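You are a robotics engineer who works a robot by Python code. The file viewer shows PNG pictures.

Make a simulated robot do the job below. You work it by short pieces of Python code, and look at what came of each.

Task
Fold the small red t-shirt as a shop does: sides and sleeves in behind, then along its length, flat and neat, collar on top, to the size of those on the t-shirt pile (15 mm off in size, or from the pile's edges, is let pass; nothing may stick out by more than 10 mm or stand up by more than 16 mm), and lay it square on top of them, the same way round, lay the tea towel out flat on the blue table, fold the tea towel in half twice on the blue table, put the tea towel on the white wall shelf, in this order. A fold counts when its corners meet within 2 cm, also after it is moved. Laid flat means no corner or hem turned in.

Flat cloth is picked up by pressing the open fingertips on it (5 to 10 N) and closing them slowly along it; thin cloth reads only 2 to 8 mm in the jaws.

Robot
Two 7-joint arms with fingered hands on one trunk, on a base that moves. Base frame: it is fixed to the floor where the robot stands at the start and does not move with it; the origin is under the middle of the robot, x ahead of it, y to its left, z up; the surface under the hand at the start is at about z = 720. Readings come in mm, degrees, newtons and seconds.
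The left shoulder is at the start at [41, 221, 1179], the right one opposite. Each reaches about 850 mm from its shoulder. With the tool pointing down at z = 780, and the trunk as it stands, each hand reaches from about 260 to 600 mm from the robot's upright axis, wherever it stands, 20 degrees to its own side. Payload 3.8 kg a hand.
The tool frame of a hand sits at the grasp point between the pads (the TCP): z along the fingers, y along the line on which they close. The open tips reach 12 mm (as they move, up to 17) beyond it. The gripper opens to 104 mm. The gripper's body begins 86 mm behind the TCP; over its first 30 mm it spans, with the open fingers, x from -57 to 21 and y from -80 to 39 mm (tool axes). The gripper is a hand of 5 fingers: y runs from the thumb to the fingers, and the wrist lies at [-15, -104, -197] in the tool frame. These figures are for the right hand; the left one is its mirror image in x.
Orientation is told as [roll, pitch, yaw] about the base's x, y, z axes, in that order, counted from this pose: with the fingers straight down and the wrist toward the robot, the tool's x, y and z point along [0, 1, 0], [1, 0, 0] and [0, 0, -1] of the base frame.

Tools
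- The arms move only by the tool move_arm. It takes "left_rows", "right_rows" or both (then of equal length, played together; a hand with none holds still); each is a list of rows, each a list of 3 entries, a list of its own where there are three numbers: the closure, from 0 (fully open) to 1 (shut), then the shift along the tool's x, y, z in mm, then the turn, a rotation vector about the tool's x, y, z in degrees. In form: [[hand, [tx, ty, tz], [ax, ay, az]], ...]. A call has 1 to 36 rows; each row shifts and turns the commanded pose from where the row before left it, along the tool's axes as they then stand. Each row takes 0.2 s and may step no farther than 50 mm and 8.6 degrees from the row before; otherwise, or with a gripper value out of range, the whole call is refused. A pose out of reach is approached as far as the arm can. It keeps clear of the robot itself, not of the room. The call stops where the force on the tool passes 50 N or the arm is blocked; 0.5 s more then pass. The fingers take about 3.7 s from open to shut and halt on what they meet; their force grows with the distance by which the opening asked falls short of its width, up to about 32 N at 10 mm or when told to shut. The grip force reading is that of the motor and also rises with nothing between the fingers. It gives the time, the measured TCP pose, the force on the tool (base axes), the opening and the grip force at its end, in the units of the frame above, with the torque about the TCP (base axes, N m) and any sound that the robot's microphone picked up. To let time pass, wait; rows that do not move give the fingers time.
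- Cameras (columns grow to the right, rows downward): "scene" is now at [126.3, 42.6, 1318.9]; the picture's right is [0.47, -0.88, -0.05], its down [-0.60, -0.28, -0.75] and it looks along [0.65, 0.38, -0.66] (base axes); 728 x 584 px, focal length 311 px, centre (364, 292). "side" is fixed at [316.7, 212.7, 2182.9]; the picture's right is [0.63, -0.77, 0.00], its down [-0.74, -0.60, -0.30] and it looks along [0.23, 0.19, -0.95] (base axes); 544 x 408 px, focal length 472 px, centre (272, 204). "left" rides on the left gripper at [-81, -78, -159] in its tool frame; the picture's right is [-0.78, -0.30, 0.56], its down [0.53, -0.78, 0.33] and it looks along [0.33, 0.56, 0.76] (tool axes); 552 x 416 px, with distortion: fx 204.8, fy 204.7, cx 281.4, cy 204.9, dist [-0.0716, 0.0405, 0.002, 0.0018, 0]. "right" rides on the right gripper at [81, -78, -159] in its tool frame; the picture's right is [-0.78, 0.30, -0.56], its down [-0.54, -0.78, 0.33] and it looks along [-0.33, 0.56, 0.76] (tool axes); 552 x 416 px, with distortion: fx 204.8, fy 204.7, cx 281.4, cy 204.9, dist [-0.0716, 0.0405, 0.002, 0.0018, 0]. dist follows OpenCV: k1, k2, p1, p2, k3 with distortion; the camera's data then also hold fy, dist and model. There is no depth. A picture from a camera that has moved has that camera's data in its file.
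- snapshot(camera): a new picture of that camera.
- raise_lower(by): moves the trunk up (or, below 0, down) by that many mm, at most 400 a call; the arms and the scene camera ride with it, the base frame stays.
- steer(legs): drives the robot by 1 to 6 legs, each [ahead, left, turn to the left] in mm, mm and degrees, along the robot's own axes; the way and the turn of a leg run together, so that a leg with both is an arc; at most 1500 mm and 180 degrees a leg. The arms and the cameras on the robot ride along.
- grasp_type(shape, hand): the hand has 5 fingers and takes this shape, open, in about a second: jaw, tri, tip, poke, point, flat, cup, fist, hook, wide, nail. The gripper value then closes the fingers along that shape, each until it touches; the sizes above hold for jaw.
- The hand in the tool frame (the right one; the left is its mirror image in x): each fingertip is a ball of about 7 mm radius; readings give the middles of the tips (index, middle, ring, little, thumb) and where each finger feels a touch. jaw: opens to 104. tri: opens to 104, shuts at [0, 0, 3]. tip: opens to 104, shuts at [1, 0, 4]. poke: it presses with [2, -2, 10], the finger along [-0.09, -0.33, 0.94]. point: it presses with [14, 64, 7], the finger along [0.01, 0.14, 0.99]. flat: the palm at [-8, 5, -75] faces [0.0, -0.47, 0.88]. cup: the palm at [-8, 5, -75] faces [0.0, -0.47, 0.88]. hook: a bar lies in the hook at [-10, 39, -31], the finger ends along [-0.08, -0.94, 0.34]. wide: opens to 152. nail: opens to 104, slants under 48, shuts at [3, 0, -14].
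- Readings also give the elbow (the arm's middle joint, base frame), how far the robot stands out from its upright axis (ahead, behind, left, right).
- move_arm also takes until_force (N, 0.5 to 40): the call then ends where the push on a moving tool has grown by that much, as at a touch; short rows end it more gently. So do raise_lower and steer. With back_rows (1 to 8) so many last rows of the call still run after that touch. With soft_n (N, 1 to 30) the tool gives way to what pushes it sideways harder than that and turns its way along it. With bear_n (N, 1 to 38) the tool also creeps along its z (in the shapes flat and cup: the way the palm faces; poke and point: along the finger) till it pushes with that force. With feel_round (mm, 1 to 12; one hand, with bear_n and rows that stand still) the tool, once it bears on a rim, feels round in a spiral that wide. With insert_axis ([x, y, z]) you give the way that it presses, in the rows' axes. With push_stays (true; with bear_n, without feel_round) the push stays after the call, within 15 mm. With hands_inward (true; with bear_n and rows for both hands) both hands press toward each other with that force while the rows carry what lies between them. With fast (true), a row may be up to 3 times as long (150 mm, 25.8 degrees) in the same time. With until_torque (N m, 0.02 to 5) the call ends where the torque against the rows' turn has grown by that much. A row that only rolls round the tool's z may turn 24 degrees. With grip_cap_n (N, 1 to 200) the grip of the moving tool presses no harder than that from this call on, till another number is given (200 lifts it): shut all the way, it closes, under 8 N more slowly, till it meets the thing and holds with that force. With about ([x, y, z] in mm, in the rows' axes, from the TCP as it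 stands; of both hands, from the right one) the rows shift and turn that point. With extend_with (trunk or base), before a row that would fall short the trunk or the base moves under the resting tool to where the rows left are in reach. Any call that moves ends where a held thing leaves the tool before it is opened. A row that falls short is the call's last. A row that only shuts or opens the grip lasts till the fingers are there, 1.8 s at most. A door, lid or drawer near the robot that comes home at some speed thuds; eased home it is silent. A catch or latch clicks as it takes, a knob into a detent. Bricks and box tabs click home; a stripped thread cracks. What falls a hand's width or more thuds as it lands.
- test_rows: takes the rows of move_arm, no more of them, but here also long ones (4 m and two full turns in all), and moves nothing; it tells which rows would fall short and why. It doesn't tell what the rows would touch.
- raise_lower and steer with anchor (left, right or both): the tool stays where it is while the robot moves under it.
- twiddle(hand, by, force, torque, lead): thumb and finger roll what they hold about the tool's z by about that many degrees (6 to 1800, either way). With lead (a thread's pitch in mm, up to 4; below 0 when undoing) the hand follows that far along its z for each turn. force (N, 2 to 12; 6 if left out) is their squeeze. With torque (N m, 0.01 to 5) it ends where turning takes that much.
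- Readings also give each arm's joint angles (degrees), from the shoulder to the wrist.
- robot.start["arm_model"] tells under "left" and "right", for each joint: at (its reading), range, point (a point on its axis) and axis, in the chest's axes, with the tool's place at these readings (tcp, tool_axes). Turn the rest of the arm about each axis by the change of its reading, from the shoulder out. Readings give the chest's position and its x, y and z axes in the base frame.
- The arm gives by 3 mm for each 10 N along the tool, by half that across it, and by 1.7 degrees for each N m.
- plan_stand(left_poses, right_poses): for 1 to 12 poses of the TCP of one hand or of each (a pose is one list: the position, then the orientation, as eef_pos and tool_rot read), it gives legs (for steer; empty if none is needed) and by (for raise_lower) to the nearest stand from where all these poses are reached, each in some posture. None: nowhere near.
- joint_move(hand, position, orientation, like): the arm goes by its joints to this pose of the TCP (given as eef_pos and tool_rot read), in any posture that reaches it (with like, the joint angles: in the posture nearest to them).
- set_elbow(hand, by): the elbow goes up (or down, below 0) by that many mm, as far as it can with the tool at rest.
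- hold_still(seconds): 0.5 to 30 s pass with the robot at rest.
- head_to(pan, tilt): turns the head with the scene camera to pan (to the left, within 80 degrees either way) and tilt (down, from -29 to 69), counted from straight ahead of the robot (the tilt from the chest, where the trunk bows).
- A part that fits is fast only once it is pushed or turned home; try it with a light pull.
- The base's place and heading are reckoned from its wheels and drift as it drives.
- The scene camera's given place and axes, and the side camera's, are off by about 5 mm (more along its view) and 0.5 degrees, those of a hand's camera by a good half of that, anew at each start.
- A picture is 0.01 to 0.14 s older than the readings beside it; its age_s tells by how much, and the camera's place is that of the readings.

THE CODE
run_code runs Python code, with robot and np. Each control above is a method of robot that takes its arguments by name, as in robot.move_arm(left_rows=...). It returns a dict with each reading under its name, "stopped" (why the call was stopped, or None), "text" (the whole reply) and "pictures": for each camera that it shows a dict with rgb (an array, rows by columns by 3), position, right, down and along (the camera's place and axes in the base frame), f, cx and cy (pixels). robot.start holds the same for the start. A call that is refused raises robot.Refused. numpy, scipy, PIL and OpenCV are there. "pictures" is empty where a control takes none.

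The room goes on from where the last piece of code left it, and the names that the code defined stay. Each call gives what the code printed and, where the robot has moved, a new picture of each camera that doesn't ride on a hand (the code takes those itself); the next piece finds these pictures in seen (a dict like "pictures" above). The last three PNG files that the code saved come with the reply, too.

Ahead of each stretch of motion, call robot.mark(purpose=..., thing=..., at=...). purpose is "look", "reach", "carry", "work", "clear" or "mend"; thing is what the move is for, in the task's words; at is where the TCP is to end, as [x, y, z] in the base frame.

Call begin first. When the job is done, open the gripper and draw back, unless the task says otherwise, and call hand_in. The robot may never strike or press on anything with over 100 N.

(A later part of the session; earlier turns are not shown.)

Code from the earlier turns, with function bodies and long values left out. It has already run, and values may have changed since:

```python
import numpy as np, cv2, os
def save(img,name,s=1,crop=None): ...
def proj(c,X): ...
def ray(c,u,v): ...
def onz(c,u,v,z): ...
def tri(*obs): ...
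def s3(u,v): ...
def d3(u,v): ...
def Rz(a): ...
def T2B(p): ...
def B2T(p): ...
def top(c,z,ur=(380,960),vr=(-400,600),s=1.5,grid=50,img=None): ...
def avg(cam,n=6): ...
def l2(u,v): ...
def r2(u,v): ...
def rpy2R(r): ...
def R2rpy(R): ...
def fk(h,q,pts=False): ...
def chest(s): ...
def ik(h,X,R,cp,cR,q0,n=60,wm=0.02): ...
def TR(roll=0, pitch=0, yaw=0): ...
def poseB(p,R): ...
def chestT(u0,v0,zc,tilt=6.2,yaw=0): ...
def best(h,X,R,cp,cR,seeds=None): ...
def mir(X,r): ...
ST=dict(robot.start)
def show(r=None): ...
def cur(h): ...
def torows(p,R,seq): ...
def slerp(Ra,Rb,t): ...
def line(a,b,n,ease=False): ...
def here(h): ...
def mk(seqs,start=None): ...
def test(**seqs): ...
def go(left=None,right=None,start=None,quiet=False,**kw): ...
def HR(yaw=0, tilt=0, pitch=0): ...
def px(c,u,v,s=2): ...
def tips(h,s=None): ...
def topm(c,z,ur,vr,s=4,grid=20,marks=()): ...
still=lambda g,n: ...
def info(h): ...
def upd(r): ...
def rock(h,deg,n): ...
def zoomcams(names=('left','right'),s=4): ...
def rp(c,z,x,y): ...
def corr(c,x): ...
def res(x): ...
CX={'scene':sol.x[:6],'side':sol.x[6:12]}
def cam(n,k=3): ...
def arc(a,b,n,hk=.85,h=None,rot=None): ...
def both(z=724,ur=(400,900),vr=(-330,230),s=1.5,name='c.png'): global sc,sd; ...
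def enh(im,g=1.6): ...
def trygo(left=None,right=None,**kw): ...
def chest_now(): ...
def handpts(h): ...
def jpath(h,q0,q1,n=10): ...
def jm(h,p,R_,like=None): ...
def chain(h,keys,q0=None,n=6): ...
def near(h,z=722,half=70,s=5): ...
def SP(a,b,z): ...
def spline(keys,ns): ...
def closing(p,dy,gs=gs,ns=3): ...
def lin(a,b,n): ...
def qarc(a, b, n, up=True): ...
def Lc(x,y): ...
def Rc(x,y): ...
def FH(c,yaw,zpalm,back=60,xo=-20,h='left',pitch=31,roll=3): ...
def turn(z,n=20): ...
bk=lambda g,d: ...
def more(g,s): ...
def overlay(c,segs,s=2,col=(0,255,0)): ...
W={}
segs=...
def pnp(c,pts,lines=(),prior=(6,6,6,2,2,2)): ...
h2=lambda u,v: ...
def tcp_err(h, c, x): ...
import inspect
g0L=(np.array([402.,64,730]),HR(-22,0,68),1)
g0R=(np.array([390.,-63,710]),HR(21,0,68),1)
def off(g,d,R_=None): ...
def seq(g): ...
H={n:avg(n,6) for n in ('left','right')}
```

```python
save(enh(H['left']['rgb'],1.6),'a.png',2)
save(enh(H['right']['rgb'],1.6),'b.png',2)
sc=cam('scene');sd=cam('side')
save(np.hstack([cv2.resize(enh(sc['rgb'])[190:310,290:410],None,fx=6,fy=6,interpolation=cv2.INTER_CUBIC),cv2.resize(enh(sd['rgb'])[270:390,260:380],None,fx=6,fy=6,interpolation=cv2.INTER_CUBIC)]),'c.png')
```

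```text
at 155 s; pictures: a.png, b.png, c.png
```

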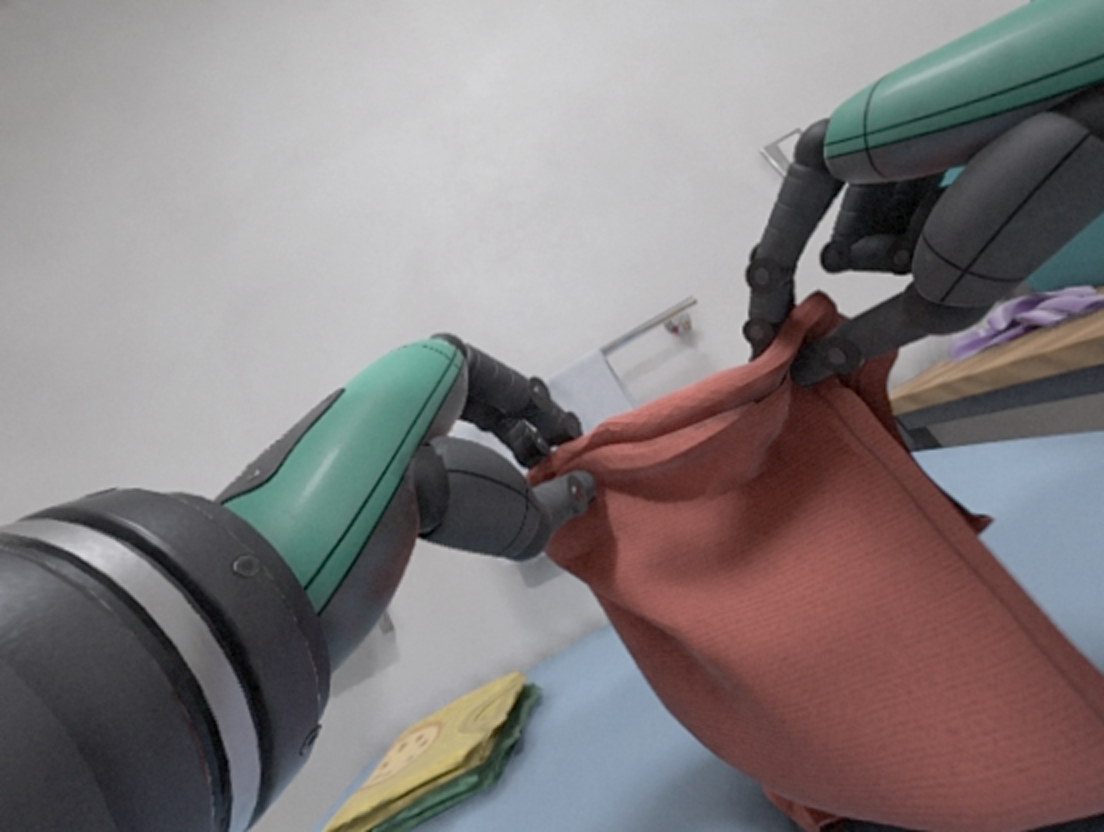

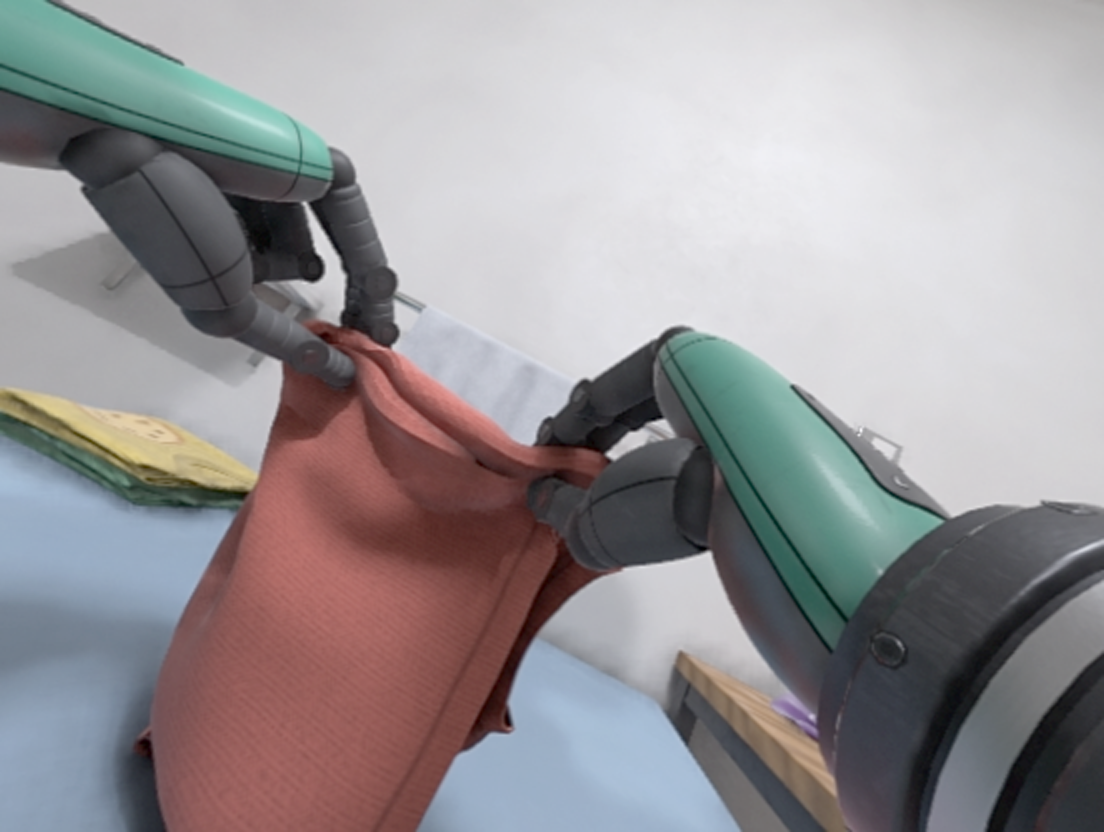

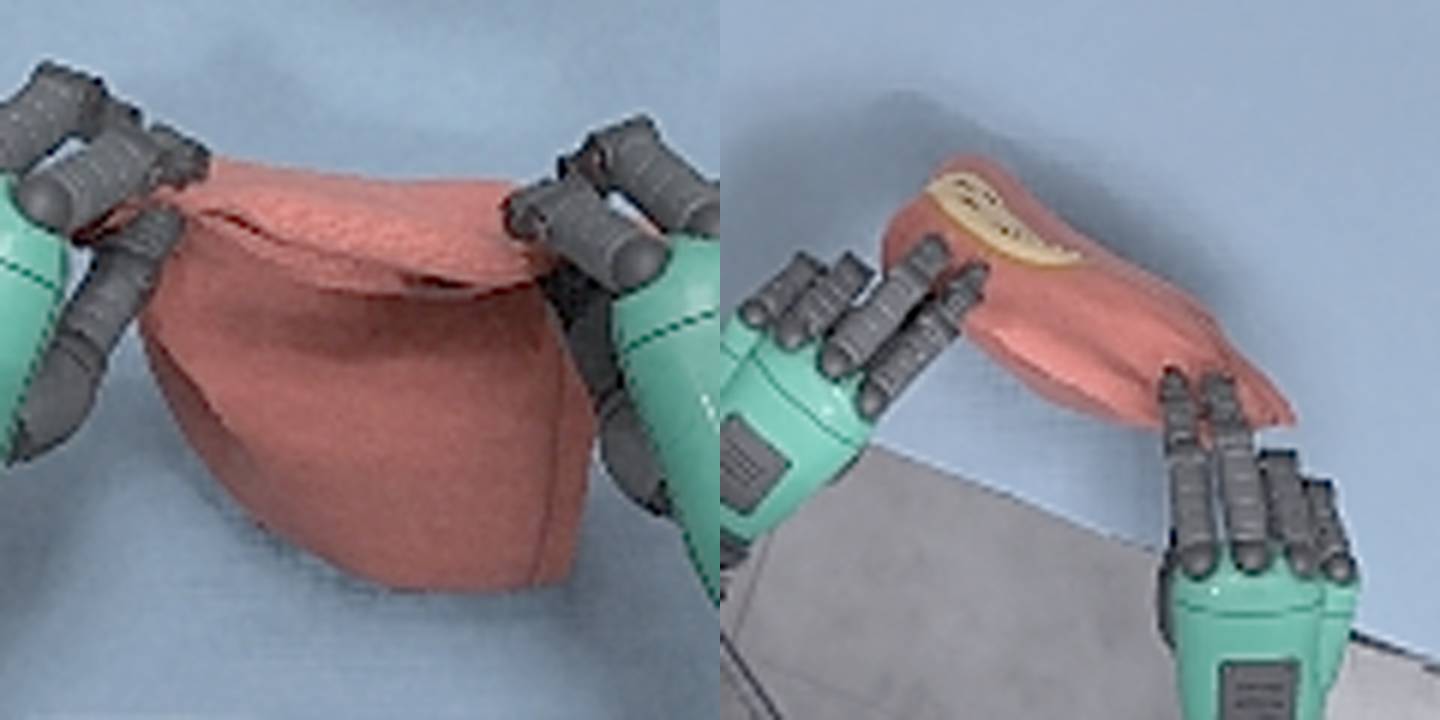

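```python
def T3(*o):
    X,e=tri(*o);return B2T(X).round(1),e
print('fold bottom',T3(px(H['left'],775,795),px(H['right'],140,745)))
print('neck far',T3(px(H['left'],992,518),px(H['right'],512,730)))
for z in (740,750,760,770):
    print(z,B2T(onz(sc,385-.5,287.5-.5,z)).round(),B2T(onz(sc,290+400/6-.5,190+590/6-.5,z)).round(),B2T(onz(sc,290+250/6-.5,190+520/6-.5,z)).round())
print(W)
print({k:ST[k] for k in ST if 'base' in k or 'chest' in k or 'stands' in k})
save(enh(sc['rgb']),'a.png',5,(0,20,220,130))
```

```text
fold bottom (array([526. ,  47.6, 710.2]), [19.9, 19.9])
neck far (array([ 502.6, -102.8,  785.6]), [9.4, 9.4])
740 [463. -73. 740.] [461. -12. 740.] [493.  44. 740.]
750 [456. -72. 750.] [455. -12. 750.] [486.  42. 750.]
760 [449. -71. 760.] [448. -12. 760.] [478.  41. 760.]
770 [442. -70. 770.] [441. -12. 770.] [471.  40. 770.]
{'railL': array([ 897.82124028,  377.78851293, 1079.4       ]), 'railR': array([ 893.57534792, -238.54554616, 1076.4       ]), 'shelfNR': array([ 698.40967431,  417.10654134, 1018.3       ]), 'shelfFR': array([ 970.51854356,  412.61841526, 1018.1       ]), 'NL': array([425.52906139, 564.91548378, 720.        ]), 'NR': array([ 409.80831441, -361.50296865,  720.        ]), 'FL': array([962.72568835, 549.27242905, 720.        ]), 'FR': array([ 951.66952812, -374.03150092,  720.        ])}
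{'stands out': [550.0, 370.0, 490.0, 450.0], 'chest position': [-34.3, -33.9, 1183.5], 'chest axes': [[0.9398, 0.3244, -0.1073], [-0.3262, 0.9453, 0.0], [0.1014, 0.035, 0.9942]]}
at 155 s; pictures: a.png
```

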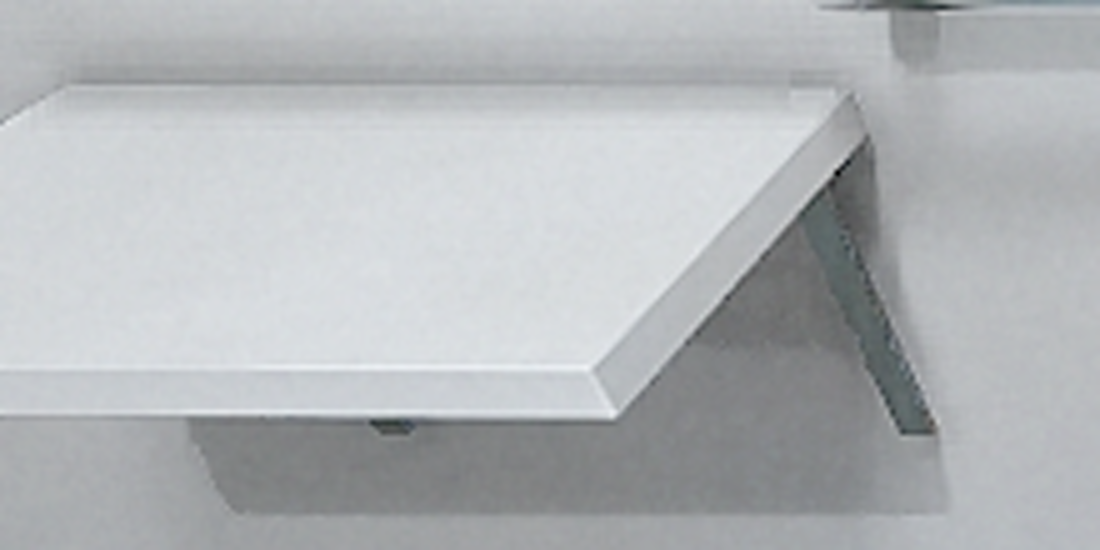

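```python
def onplane(c,x,y,ax,val):
    o,d=ray(c,x,y);o=B2T(o);d=B2T(d);return o+d*(val-o[ax])/d[ax]
f=lambda x,y:((x+.5)/5-.5,20+(y+.5)/5-.5)
for nm,(x,y) in dict(botL=(903,434),botR=(937,432),topL=(800,222),topR=(826,190),shNRt=(591,369),shNRb=(615,418),shFRt=(853,92),shFRb=(868,137),b2L=(383,433),b2R=(412,432)).items():
    print(nm,'u=965',onplane(sc,*f(x,y),0,965).round(),'u=698',onplane(sc,*f(x,y),0,698).round(),'v=445',onplane(sc,*f(x,y),1,445).round(),'v=460',onplane(sc,*f(x,y),1,460).round())
print(B2T(sc['position']))
save(enh(H['right']['rgb'],1.2),'a.png',6,(0,100,200,230))
```

```text
botL u=965 [965. 460. 873.] u=698 [ 698.  314. 1000.] v=445 [938. 445. 886.] v=460 [966. 460. 873.]
botR u=965 [965. 441. 874.] u=698 [ 698.  301. 1000.] v=445 [973. 445. 870.] v=460 [1001.  460.  857.]
topL u=965 [965. 462. 971.] u=698 [ 698.  315. 1068.] v=445 [934. 445. 982.] v=460 [962. 460. 972.]
topR u=965 [965. 442. 984.] u=698 [ 698.  302. 1077.] v=445 [970. 445. 982.] v=460 [998. 460. 972.]
shNRt u=965 [965. 605. 905.] u=698 [ 698.  415. 1022.] v=445 [ 740.  445. 1004.] v=460 [761. 460. 994.]
shNRb u=965 [965. 608. 881.] u=698 [ 698.  417. 1005.] v=445 [737. 445. 987.] v=460 [758. 460. 978.]
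shFRt u=965 [ 965.  410. 1022.] u=698 [ 698.  279. 1103.] v=445 [1036.  445. 1000.] v=460 [1067.  460.  991.]
shFRb u=965 [ 965.  412. 1005.] u=698 [ 698.  280. 1091.] v=445 [1032.  445.  983.] v=460 [1063.  460.  973.]
b2L u=965 [965. 736. 874.] u=698 [ 698.  506. 1000.] v=445 [ 627.  445. 1034.] v=460 [ 644.  460. 1026.]
b2R u=965 [965. 720. 875.] u=698 [ 698.  495. 1001.] v=445 [ 638.  445. 1029.] v=460 [ 656.  460. 1020.]
[  81.80500571  -23.04013869 1291.62378778]
at 155 s; pictures: a.png
```

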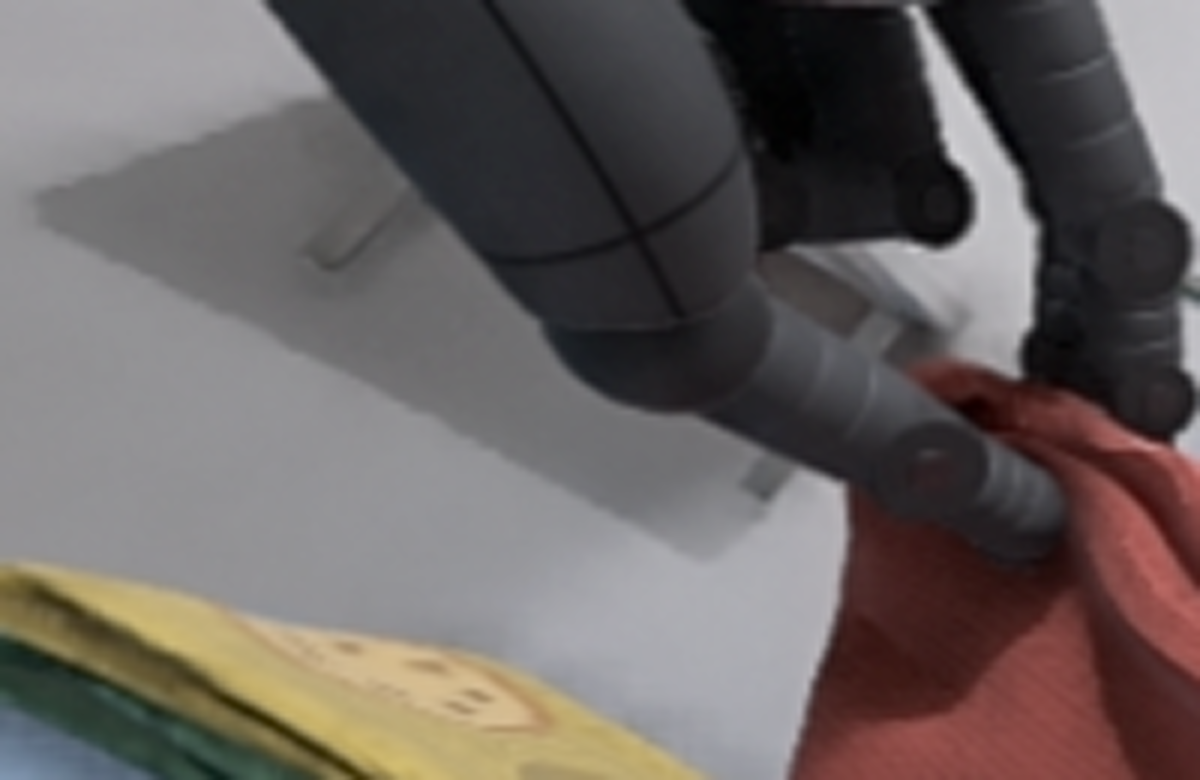

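```python
dB=np.array([213,338,0])
def pairP(u,z,pitch,du=-12,dz=-19,vL=402,sp=127):
    return (np.array([u,vL,z],float),HR(-22,0,pitch),1),(np.array([u+du,vL-sp,z+dz],float),HR(21,0,pitch),1)
for pt in (76,80,85):
    ks=[pairP(699,925,pt),pairP(875,922,pt),pairP(860,895,pt),pairP(800,850,70),pairP(715,775,58)]
    sq={}
    for i,h in enumerate(('left','right')):
        kk=[here(h)]+[off(k[i],-dB) for k in ks]
        sq[h]=sum([line(a,b,4) for a,b in zip(kk[:-1],kk[1:])],[])
    print(pt,robot.test_rows(**mk(sq))['text'][:500])
```

```text
76 every row is in reach
left fingertips at the last pose, as now bent (base frame): [[463.0, 215.0, 782.0], [461.0, 236.0, 779.0], [397.0, 254.0, 806.0], [392.0, 266.0, 807.0], [450.0, 221.0, 769.0]]
right fingertips at the last pose, as now bent (base frame): [[483.0, 114.0, 761.0], [494.0, 99.0, 760.0], [456.0, 46.0, 787.0], [459.0, 33.0, 788.0], [480.0, 102.0, 751.0]]
80 every row is in reach
left fingertips at the last pose, as now bent (base frame): [[463.0, 215.0, 782.0], [461.0, 236.0, 779.0], [396.0, 254.0, 806.0], [392.0, 266.0, 807.0], [450.0, 221.0, 769.0]]
right fingertips at the last pose, as now bent (base frame): [[484.0, 114.0, 761.0], [494.0, 99.0, 760.0], [456.0, 46.0, 787.0], [460.0, 33.0, 788.0], [481.0, 103.0, 751.0]]
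85 every row is in reach
left fingertips at the last pose, as now bent (base frame): [[463.0, 215.0, 783.0], [461.0, 236.0, 780.0], [397.0, 254.0, 806.0], [392.0, 266.0, 807.0], [450.0, 221.0, 769.0]]
right fingertips at the last pose, as now bent (base frame): [[484.0, 114.0, 761.0], [494.0, 99.0, 760.0], [456.0, 46.0, 787.0], [460.0, 33.0, 788.0], [481.0, 103.0, 751.0]]
at 158 s; pictures: scene, side
```

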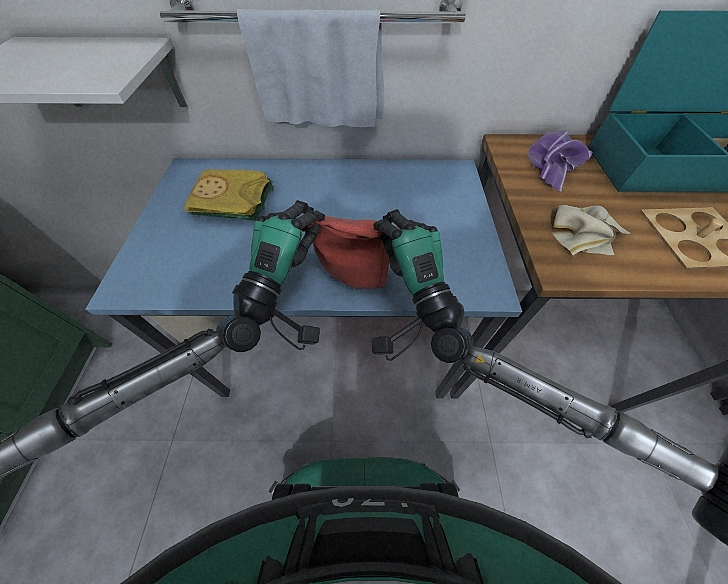

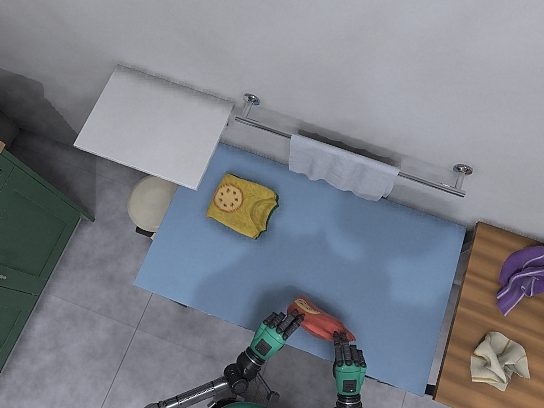

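```python
for p in [(108,345),(60,420),(0,480),(228,395),(222,330),(196,350),(170,345)]:
    print(p,B2T(onz(sc,*p,0)).round())
for p in [(94,220),(45,290),(0,370),(185,306),(142,232)]:
    print('side',p,B2T(onz(sd,*p,0)).round())
save(top(sd,0,(-200,1100),(-300,1300),.7,100),'a.png')
```

```text
(108, 345) [ 670. 1112.    0.]
(60, 420) [ 354. 1158.    0.]
(0, 480) [ 154. 1264.    0.]
(228, 395) [444. 525.   0.]
(222, 330) [740. 621.   0.]
(196, 350) [642. 712.   0.]
(170, 345) [668. 835.   0.]
side (94, 220) [ 671. 1098.    0.]
side (45, 290) [ 293. 1163.    0.]
side (0, 370) [ -83. 1185.    0.]
side (185, 306) [440. 528.   0.]
side (142, 232) [693. 856.   0.]
at 158 s; pictures: a.png
```

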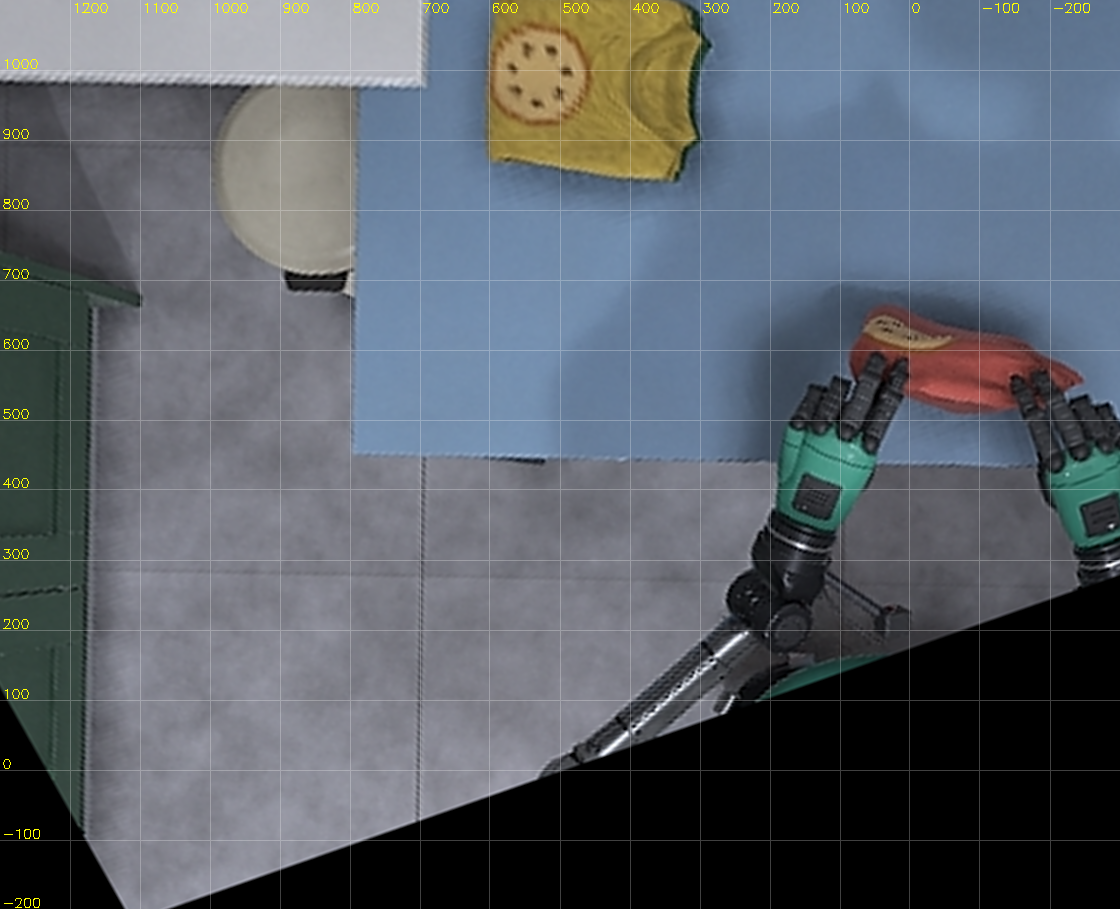

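```python
kL,kR=[off(k,-dB) for k in pairP(699,926,80)]
r=trygo(line(here('left'),kL,4,True),line(here('right'),kR,4,True))
r=upd(robot.steer(legs=[[205,338,0]]));show();print(r['text'][:900])
H={n:avg(n,4) for n in ('left','right')}
save(enh(H['left']['rgb'],1.4),'a.png',2)
save(enh(H['right']['rgb'],1.4),'b.png',2)
```

```text
t 161.6 stopped None
  left T [487.   63.9 926. ] rpyT [ -0.6 -79.8 -21.2] F [ 0.4 -3.1  0.8] w 3.1 gf 32.3 q [ 21.  43. -55. 101.  70.  48. -36.] elb [ 75. 380. 961.]
  right T [473.6 -63.2 906.5] rpyT [ -1.3 -80.   22.5] F [ 0.1  0.8 -0.6] w 1.2 gf 31.8 q [  22.   36.  -60.   98. -111.  -51.  139.] elb [  78. -392.  941.]
t 164.6 stopped None
  left T [690.1 417.2 925.8] rpyT [ -0.8 -79.8 -20.4] F [ 0.3 -2.9  0.9] w 3.1 gf 32.4 q [ 21.  43. -55. 101.  70.  48. -36.] elb [275. 727. 961.]
  right T [678.7 290.  906. ] rpyT [ -0.4 -80.   22.3] F [-0.1  1.1 -0.8] w 1.2 gf 31.3 q [  22.   36.  -60.   97. -111.  -51.  140.] elb [287. -43. 941.]
time: 164.6
left_eef_pos: [513.4, 621.8, 925.8]
left_tool_rot: [-0.8, -79.8, -1.1]
left_force: [1.2, -2.6, 0.9]
left_moment: [-0.1, 0.15, 0.31]
left_grip_width: 3.1
left_grip_force: 32.4
left_shape: tri
left_fingertips: [[-11.1, 12.7, 5.6], [10.5, 7.5, 3.7], [24.8, -3.4, -65.6], [37.1, -6.0, -69.6], [-5.4, -5.4, 0.9]]
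left_joint angles: [21.4, 42.7, -55.3, 101.3, 70.0, 48.5, -35.9]
left_elbow: [19.2, 776.8, 961.0]
right_eef_pos: [544.7, 498.0, 906.0]
right_tool_rot: [-0.4, -80.0, 41.6]
right_force: [-0.5, 1.0, -0.8]
right_moment: [0.08, -0.02, -0.13]
right_grip_width: 1.2
right_grip_force: 31.3
right_shape: tri
right_fingertips: [[9.0, 9.0, 4.4], [-8.6, 7.2, 3.5], [-24.7, -3.8, -64.5], [-37.5, -5.9, -69.7], [2.6, -4.6, 0.5]]
right_joint angles: [22.0, 35.6, -59.7, 97.4, -111.3, -51.0, 139.6]
right_elbow: [284.9, 53.9, 941.2]
trunk travel left (down, up): [-255.0, 201.0]
robot x, y, headi
at 165 s; pictures: scene, side, a.png, b.png
```

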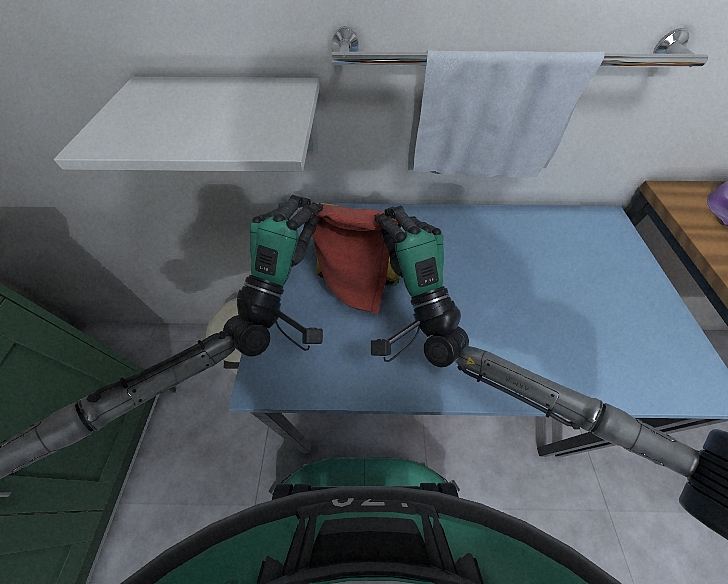

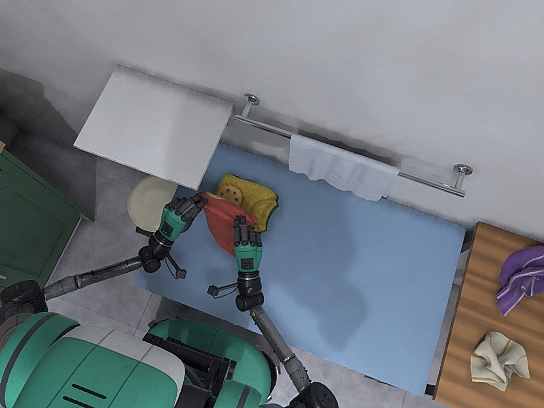

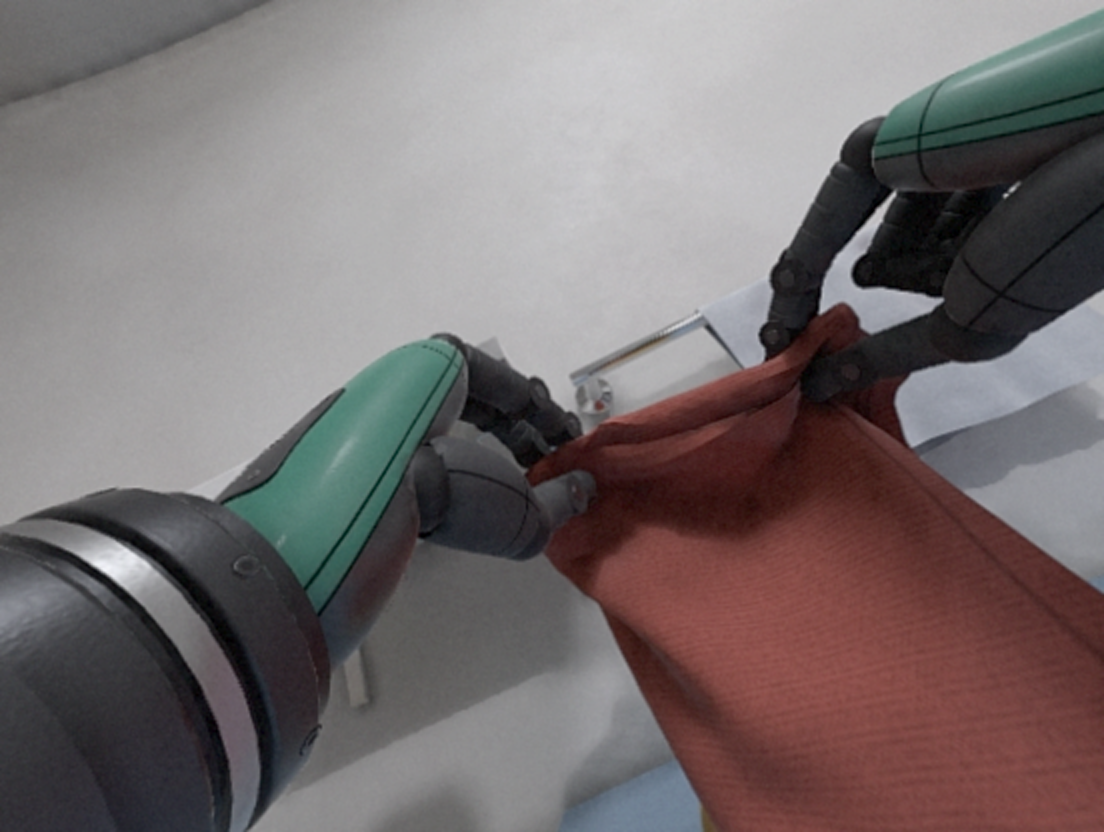

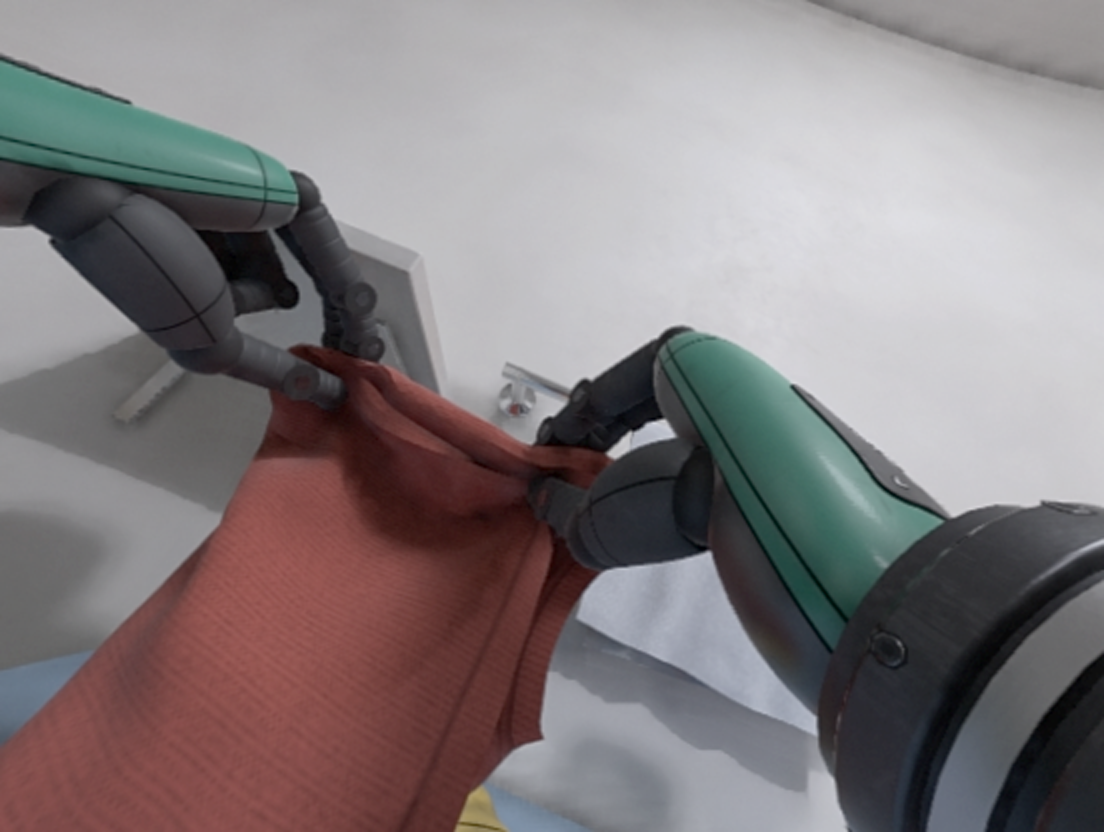

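```python
import time
print(r['text'][880:1400])
time.sleep(2)
sc=cam('scene');sd=cam('side')
print(len(segs))
save(overlay(sc,segs),'a.png')
save(np.hstack([cv2.resize(enh(sc['rgb'])[190:320,290:420],None,fx=6,fy=6,interpolation=cv2.INTER_CUBIC),cv2.resize(enh(sd['rgb'])[150:280,170:300],None,fx=6,fy=6,interpolation=cv2.INTER_CUBIC)]),'c.png')
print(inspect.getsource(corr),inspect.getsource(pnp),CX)
```

```text
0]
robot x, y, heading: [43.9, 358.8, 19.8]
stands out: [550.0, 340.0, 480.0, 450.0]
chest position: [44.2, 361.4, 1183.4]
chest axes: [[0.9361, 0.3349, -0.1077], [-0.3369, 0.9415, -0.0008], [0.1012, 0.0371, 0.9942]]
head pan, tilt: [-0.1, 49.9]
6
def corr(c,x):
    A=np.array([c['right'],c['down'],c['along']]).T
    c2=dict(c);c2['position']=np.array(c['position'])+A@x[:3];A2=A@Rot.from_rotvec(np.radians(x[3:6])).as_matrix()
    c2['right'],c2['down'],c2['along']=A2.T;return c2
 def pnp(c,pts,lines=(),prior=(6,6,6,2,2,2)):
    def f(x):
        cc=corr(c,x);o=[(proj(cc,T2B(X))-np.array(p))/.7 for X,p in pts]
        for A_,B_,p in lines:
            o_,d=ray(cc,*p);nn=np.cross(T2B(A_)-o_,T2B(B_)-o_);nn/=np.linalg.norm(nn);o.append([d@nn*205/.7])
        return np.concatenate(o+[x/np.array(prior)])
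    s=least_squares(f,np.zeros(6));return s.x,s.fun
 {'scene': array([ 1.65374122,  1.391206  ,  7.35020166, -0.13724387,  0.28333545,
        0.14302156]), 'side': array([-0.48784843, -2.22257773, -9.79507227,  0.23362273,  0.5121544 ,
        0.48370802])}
at 168 s; pictures: a.png, c.png
```

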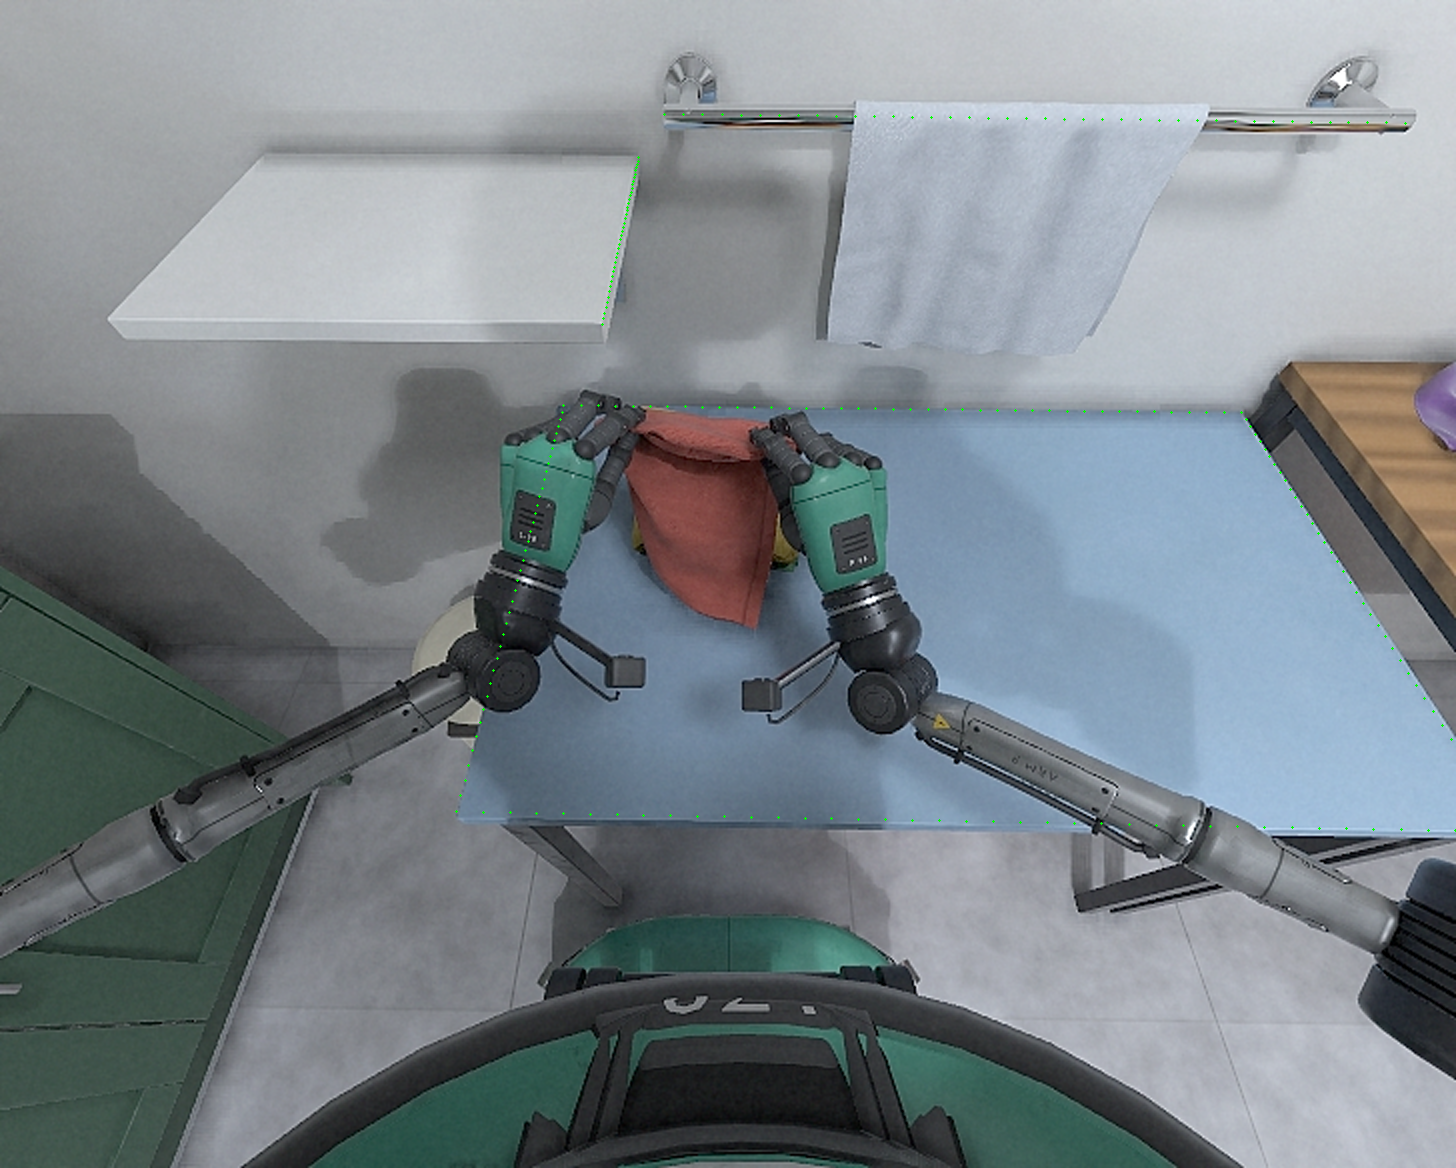

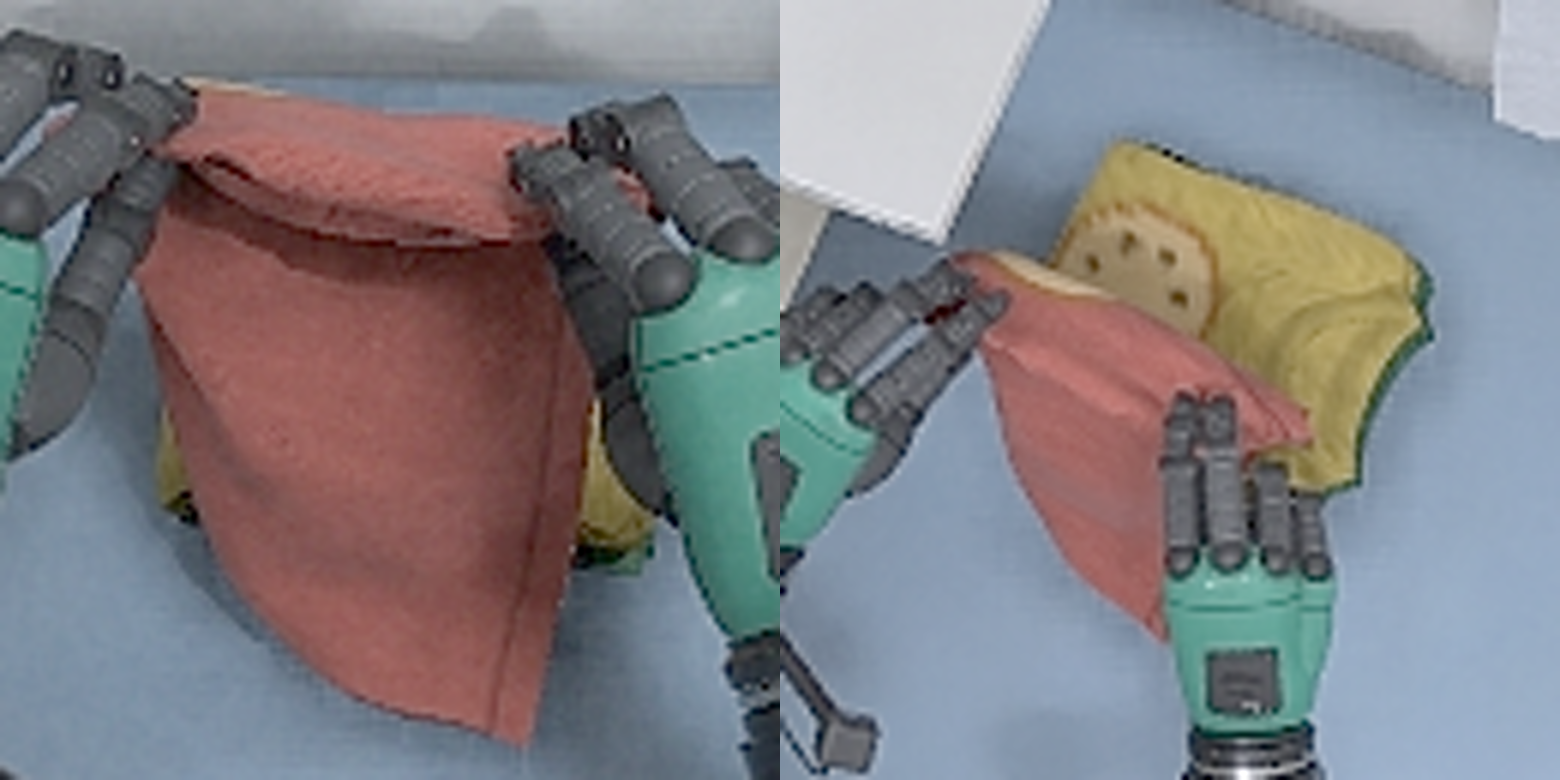

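```python
fs=lambda x,y:(sc,290+(x+.5)/6-.5,190+(y+.5)/6-.5)
fd=lambda x,y:(sd,170+(x-780+.5)/6-.5,150+(y+.5)/6-.5)
print(T3(fs(528,742),fd(1170,645)))
for z in (722,740,760,780,800):
    print(z,B2T(onz(*fs(528,742),z)).round(),B2T(onz(*fd(1168,642),z)).round(),'|',B2T(onz(*fs(300,665),z)).round(),B2T(onz(*fd(1070,565),z)).round())
H={n:avg(n,4) for n in ('left','right')}
save(enh(H['left']['rgb'],1.4),'a.png',2)
save(enh(H['right']['rgb'],1.4),'b.png',2)
both(752,(520,900),(180,500),2.2)
```

```text
(array([607.2, 295.4, 732.4]), [0.1, 0.1])
722 [613. 295. 722.] [610. 299. 722.] | [645. 376. 722.] [631. 362. 722.]
740 [603. 296. 740.] [607. 296. 740.] | [633. 375. 740.] [628. 359. 740.]
760 [591. 297. 760.] [604. 293. 760.] | [621. 373. 760.] [625. 355. 760.]
780 [580. 298. 780.] [601. 291. 780.] | [608. 371. 780.] [621. 352. 780.]
800 [568. 299. 800.] [597. 288. 800.] | [596. 369. 800.] [618. 348. 800.]
at 168 s; pictures: a.png, b.png, c.png
```

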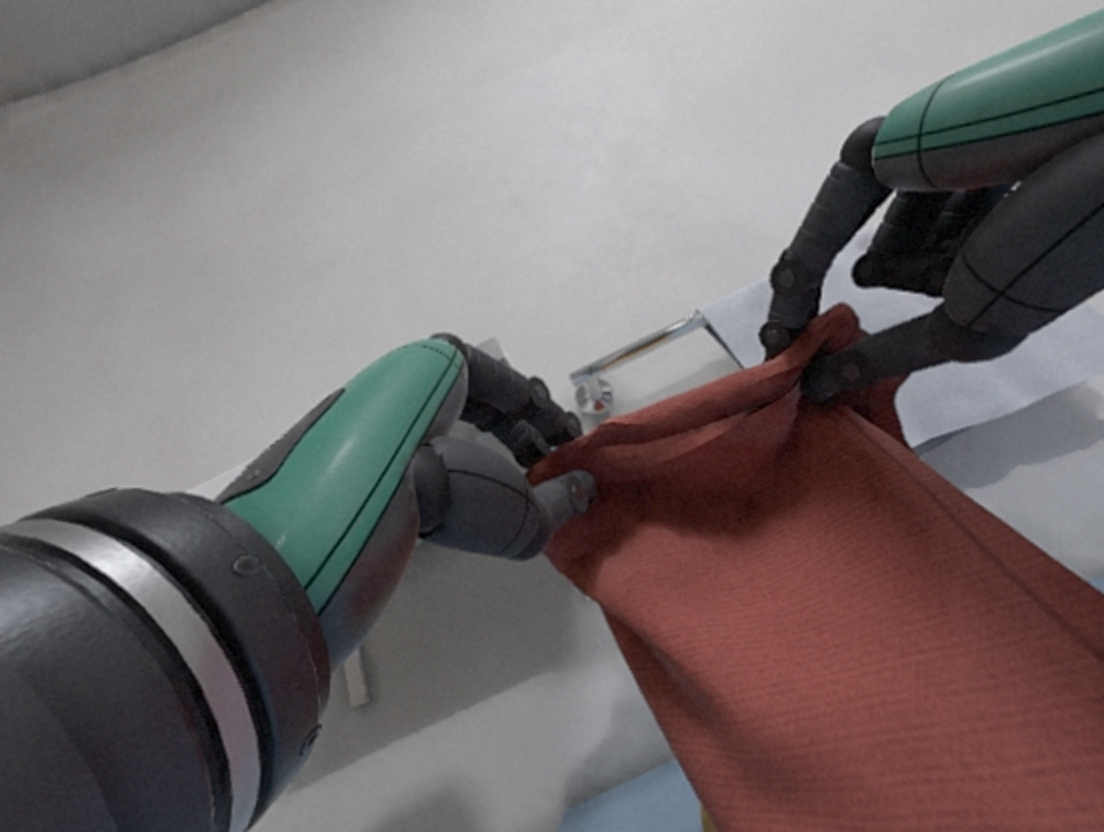

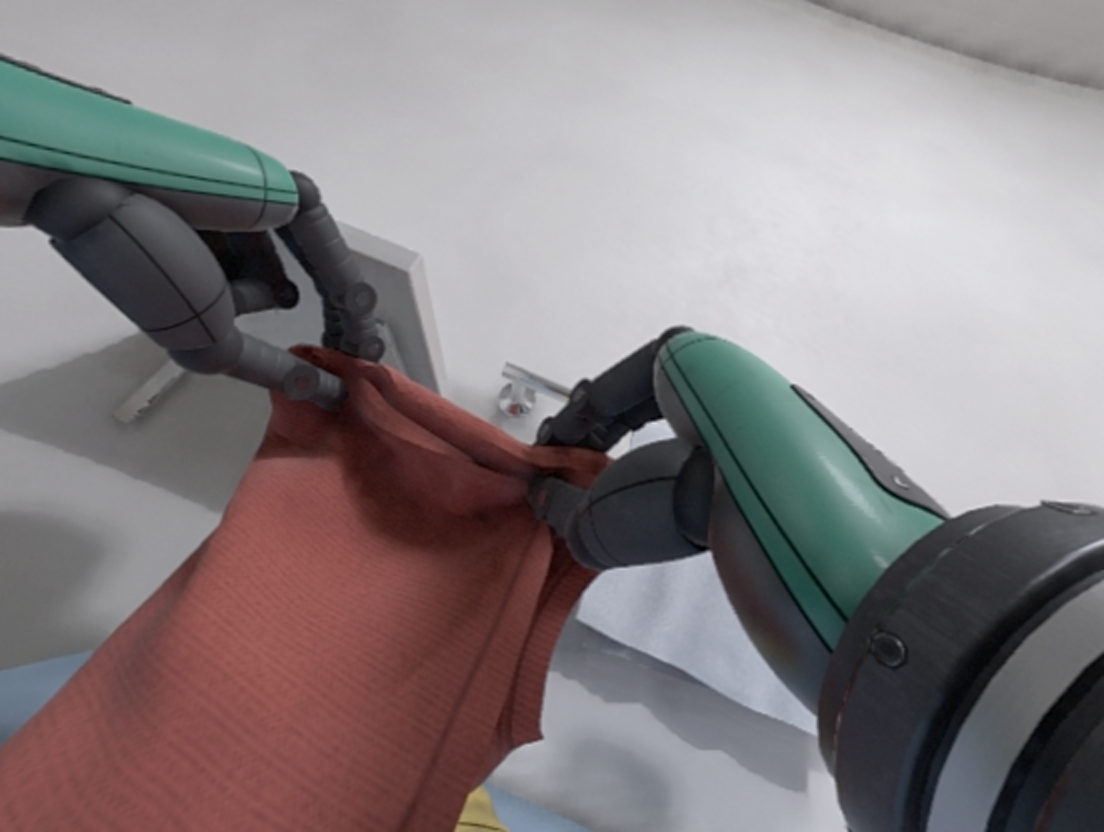

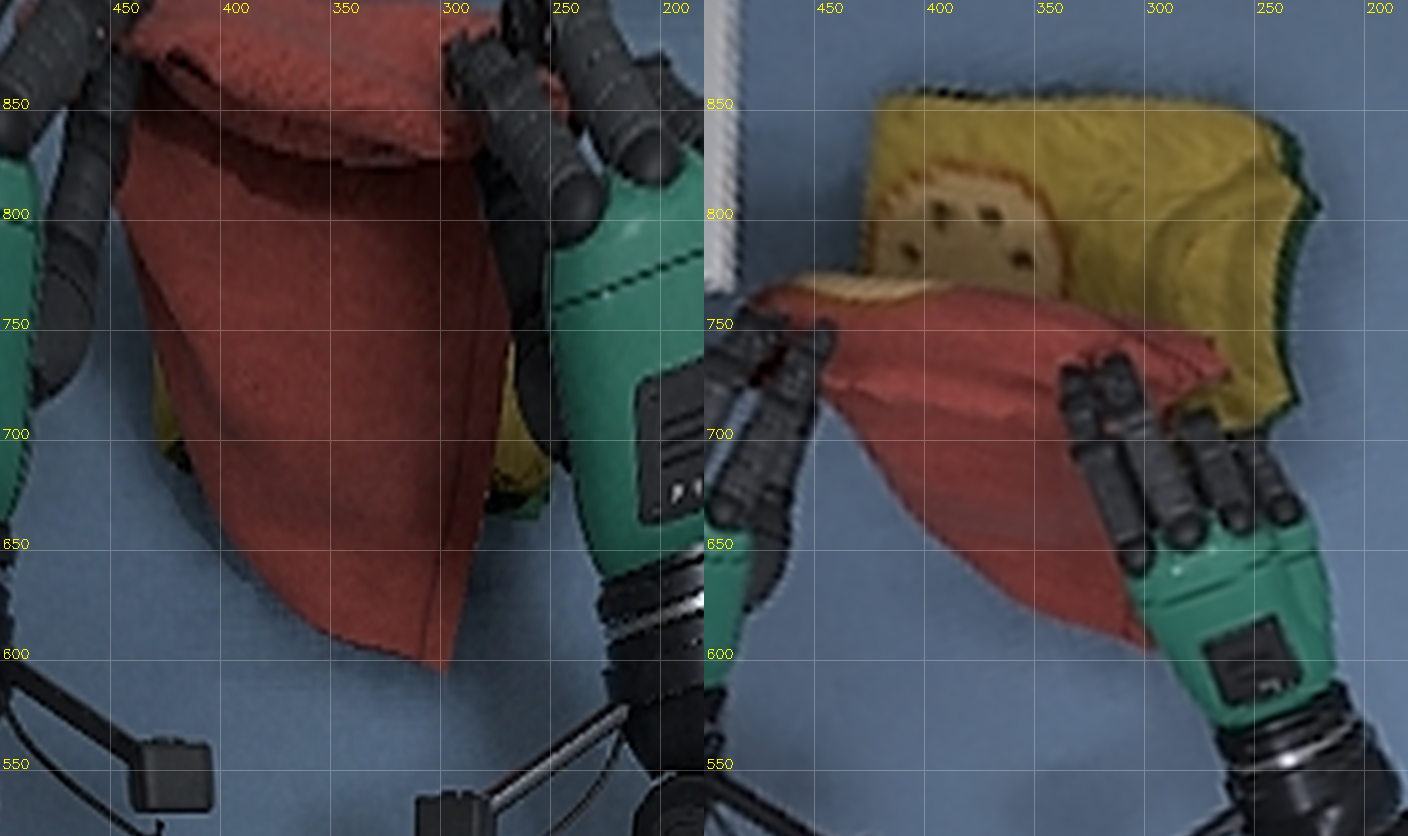

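```python
c0=corr(robot.start['pictures']['side'],CX['side']);c1=corr(robot.start['pictures']['scene'],CX['scene'])
save(np.hstack([top(c1,724,(400,960),(-380,300),1.2),top(c0,724,(400,960),(-380,300),1.2)]),'a.png')
import os;print(sorted(os.listdir('.'))[:50])
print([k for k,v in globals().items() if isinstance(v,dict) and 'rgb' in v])
```

```text
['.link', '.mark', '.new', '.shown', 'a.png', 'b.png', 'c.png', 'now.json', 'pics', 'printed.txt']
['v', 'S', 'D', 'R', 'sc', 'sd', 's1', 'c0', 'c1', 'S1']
at 168 s; pictures: a.png
```

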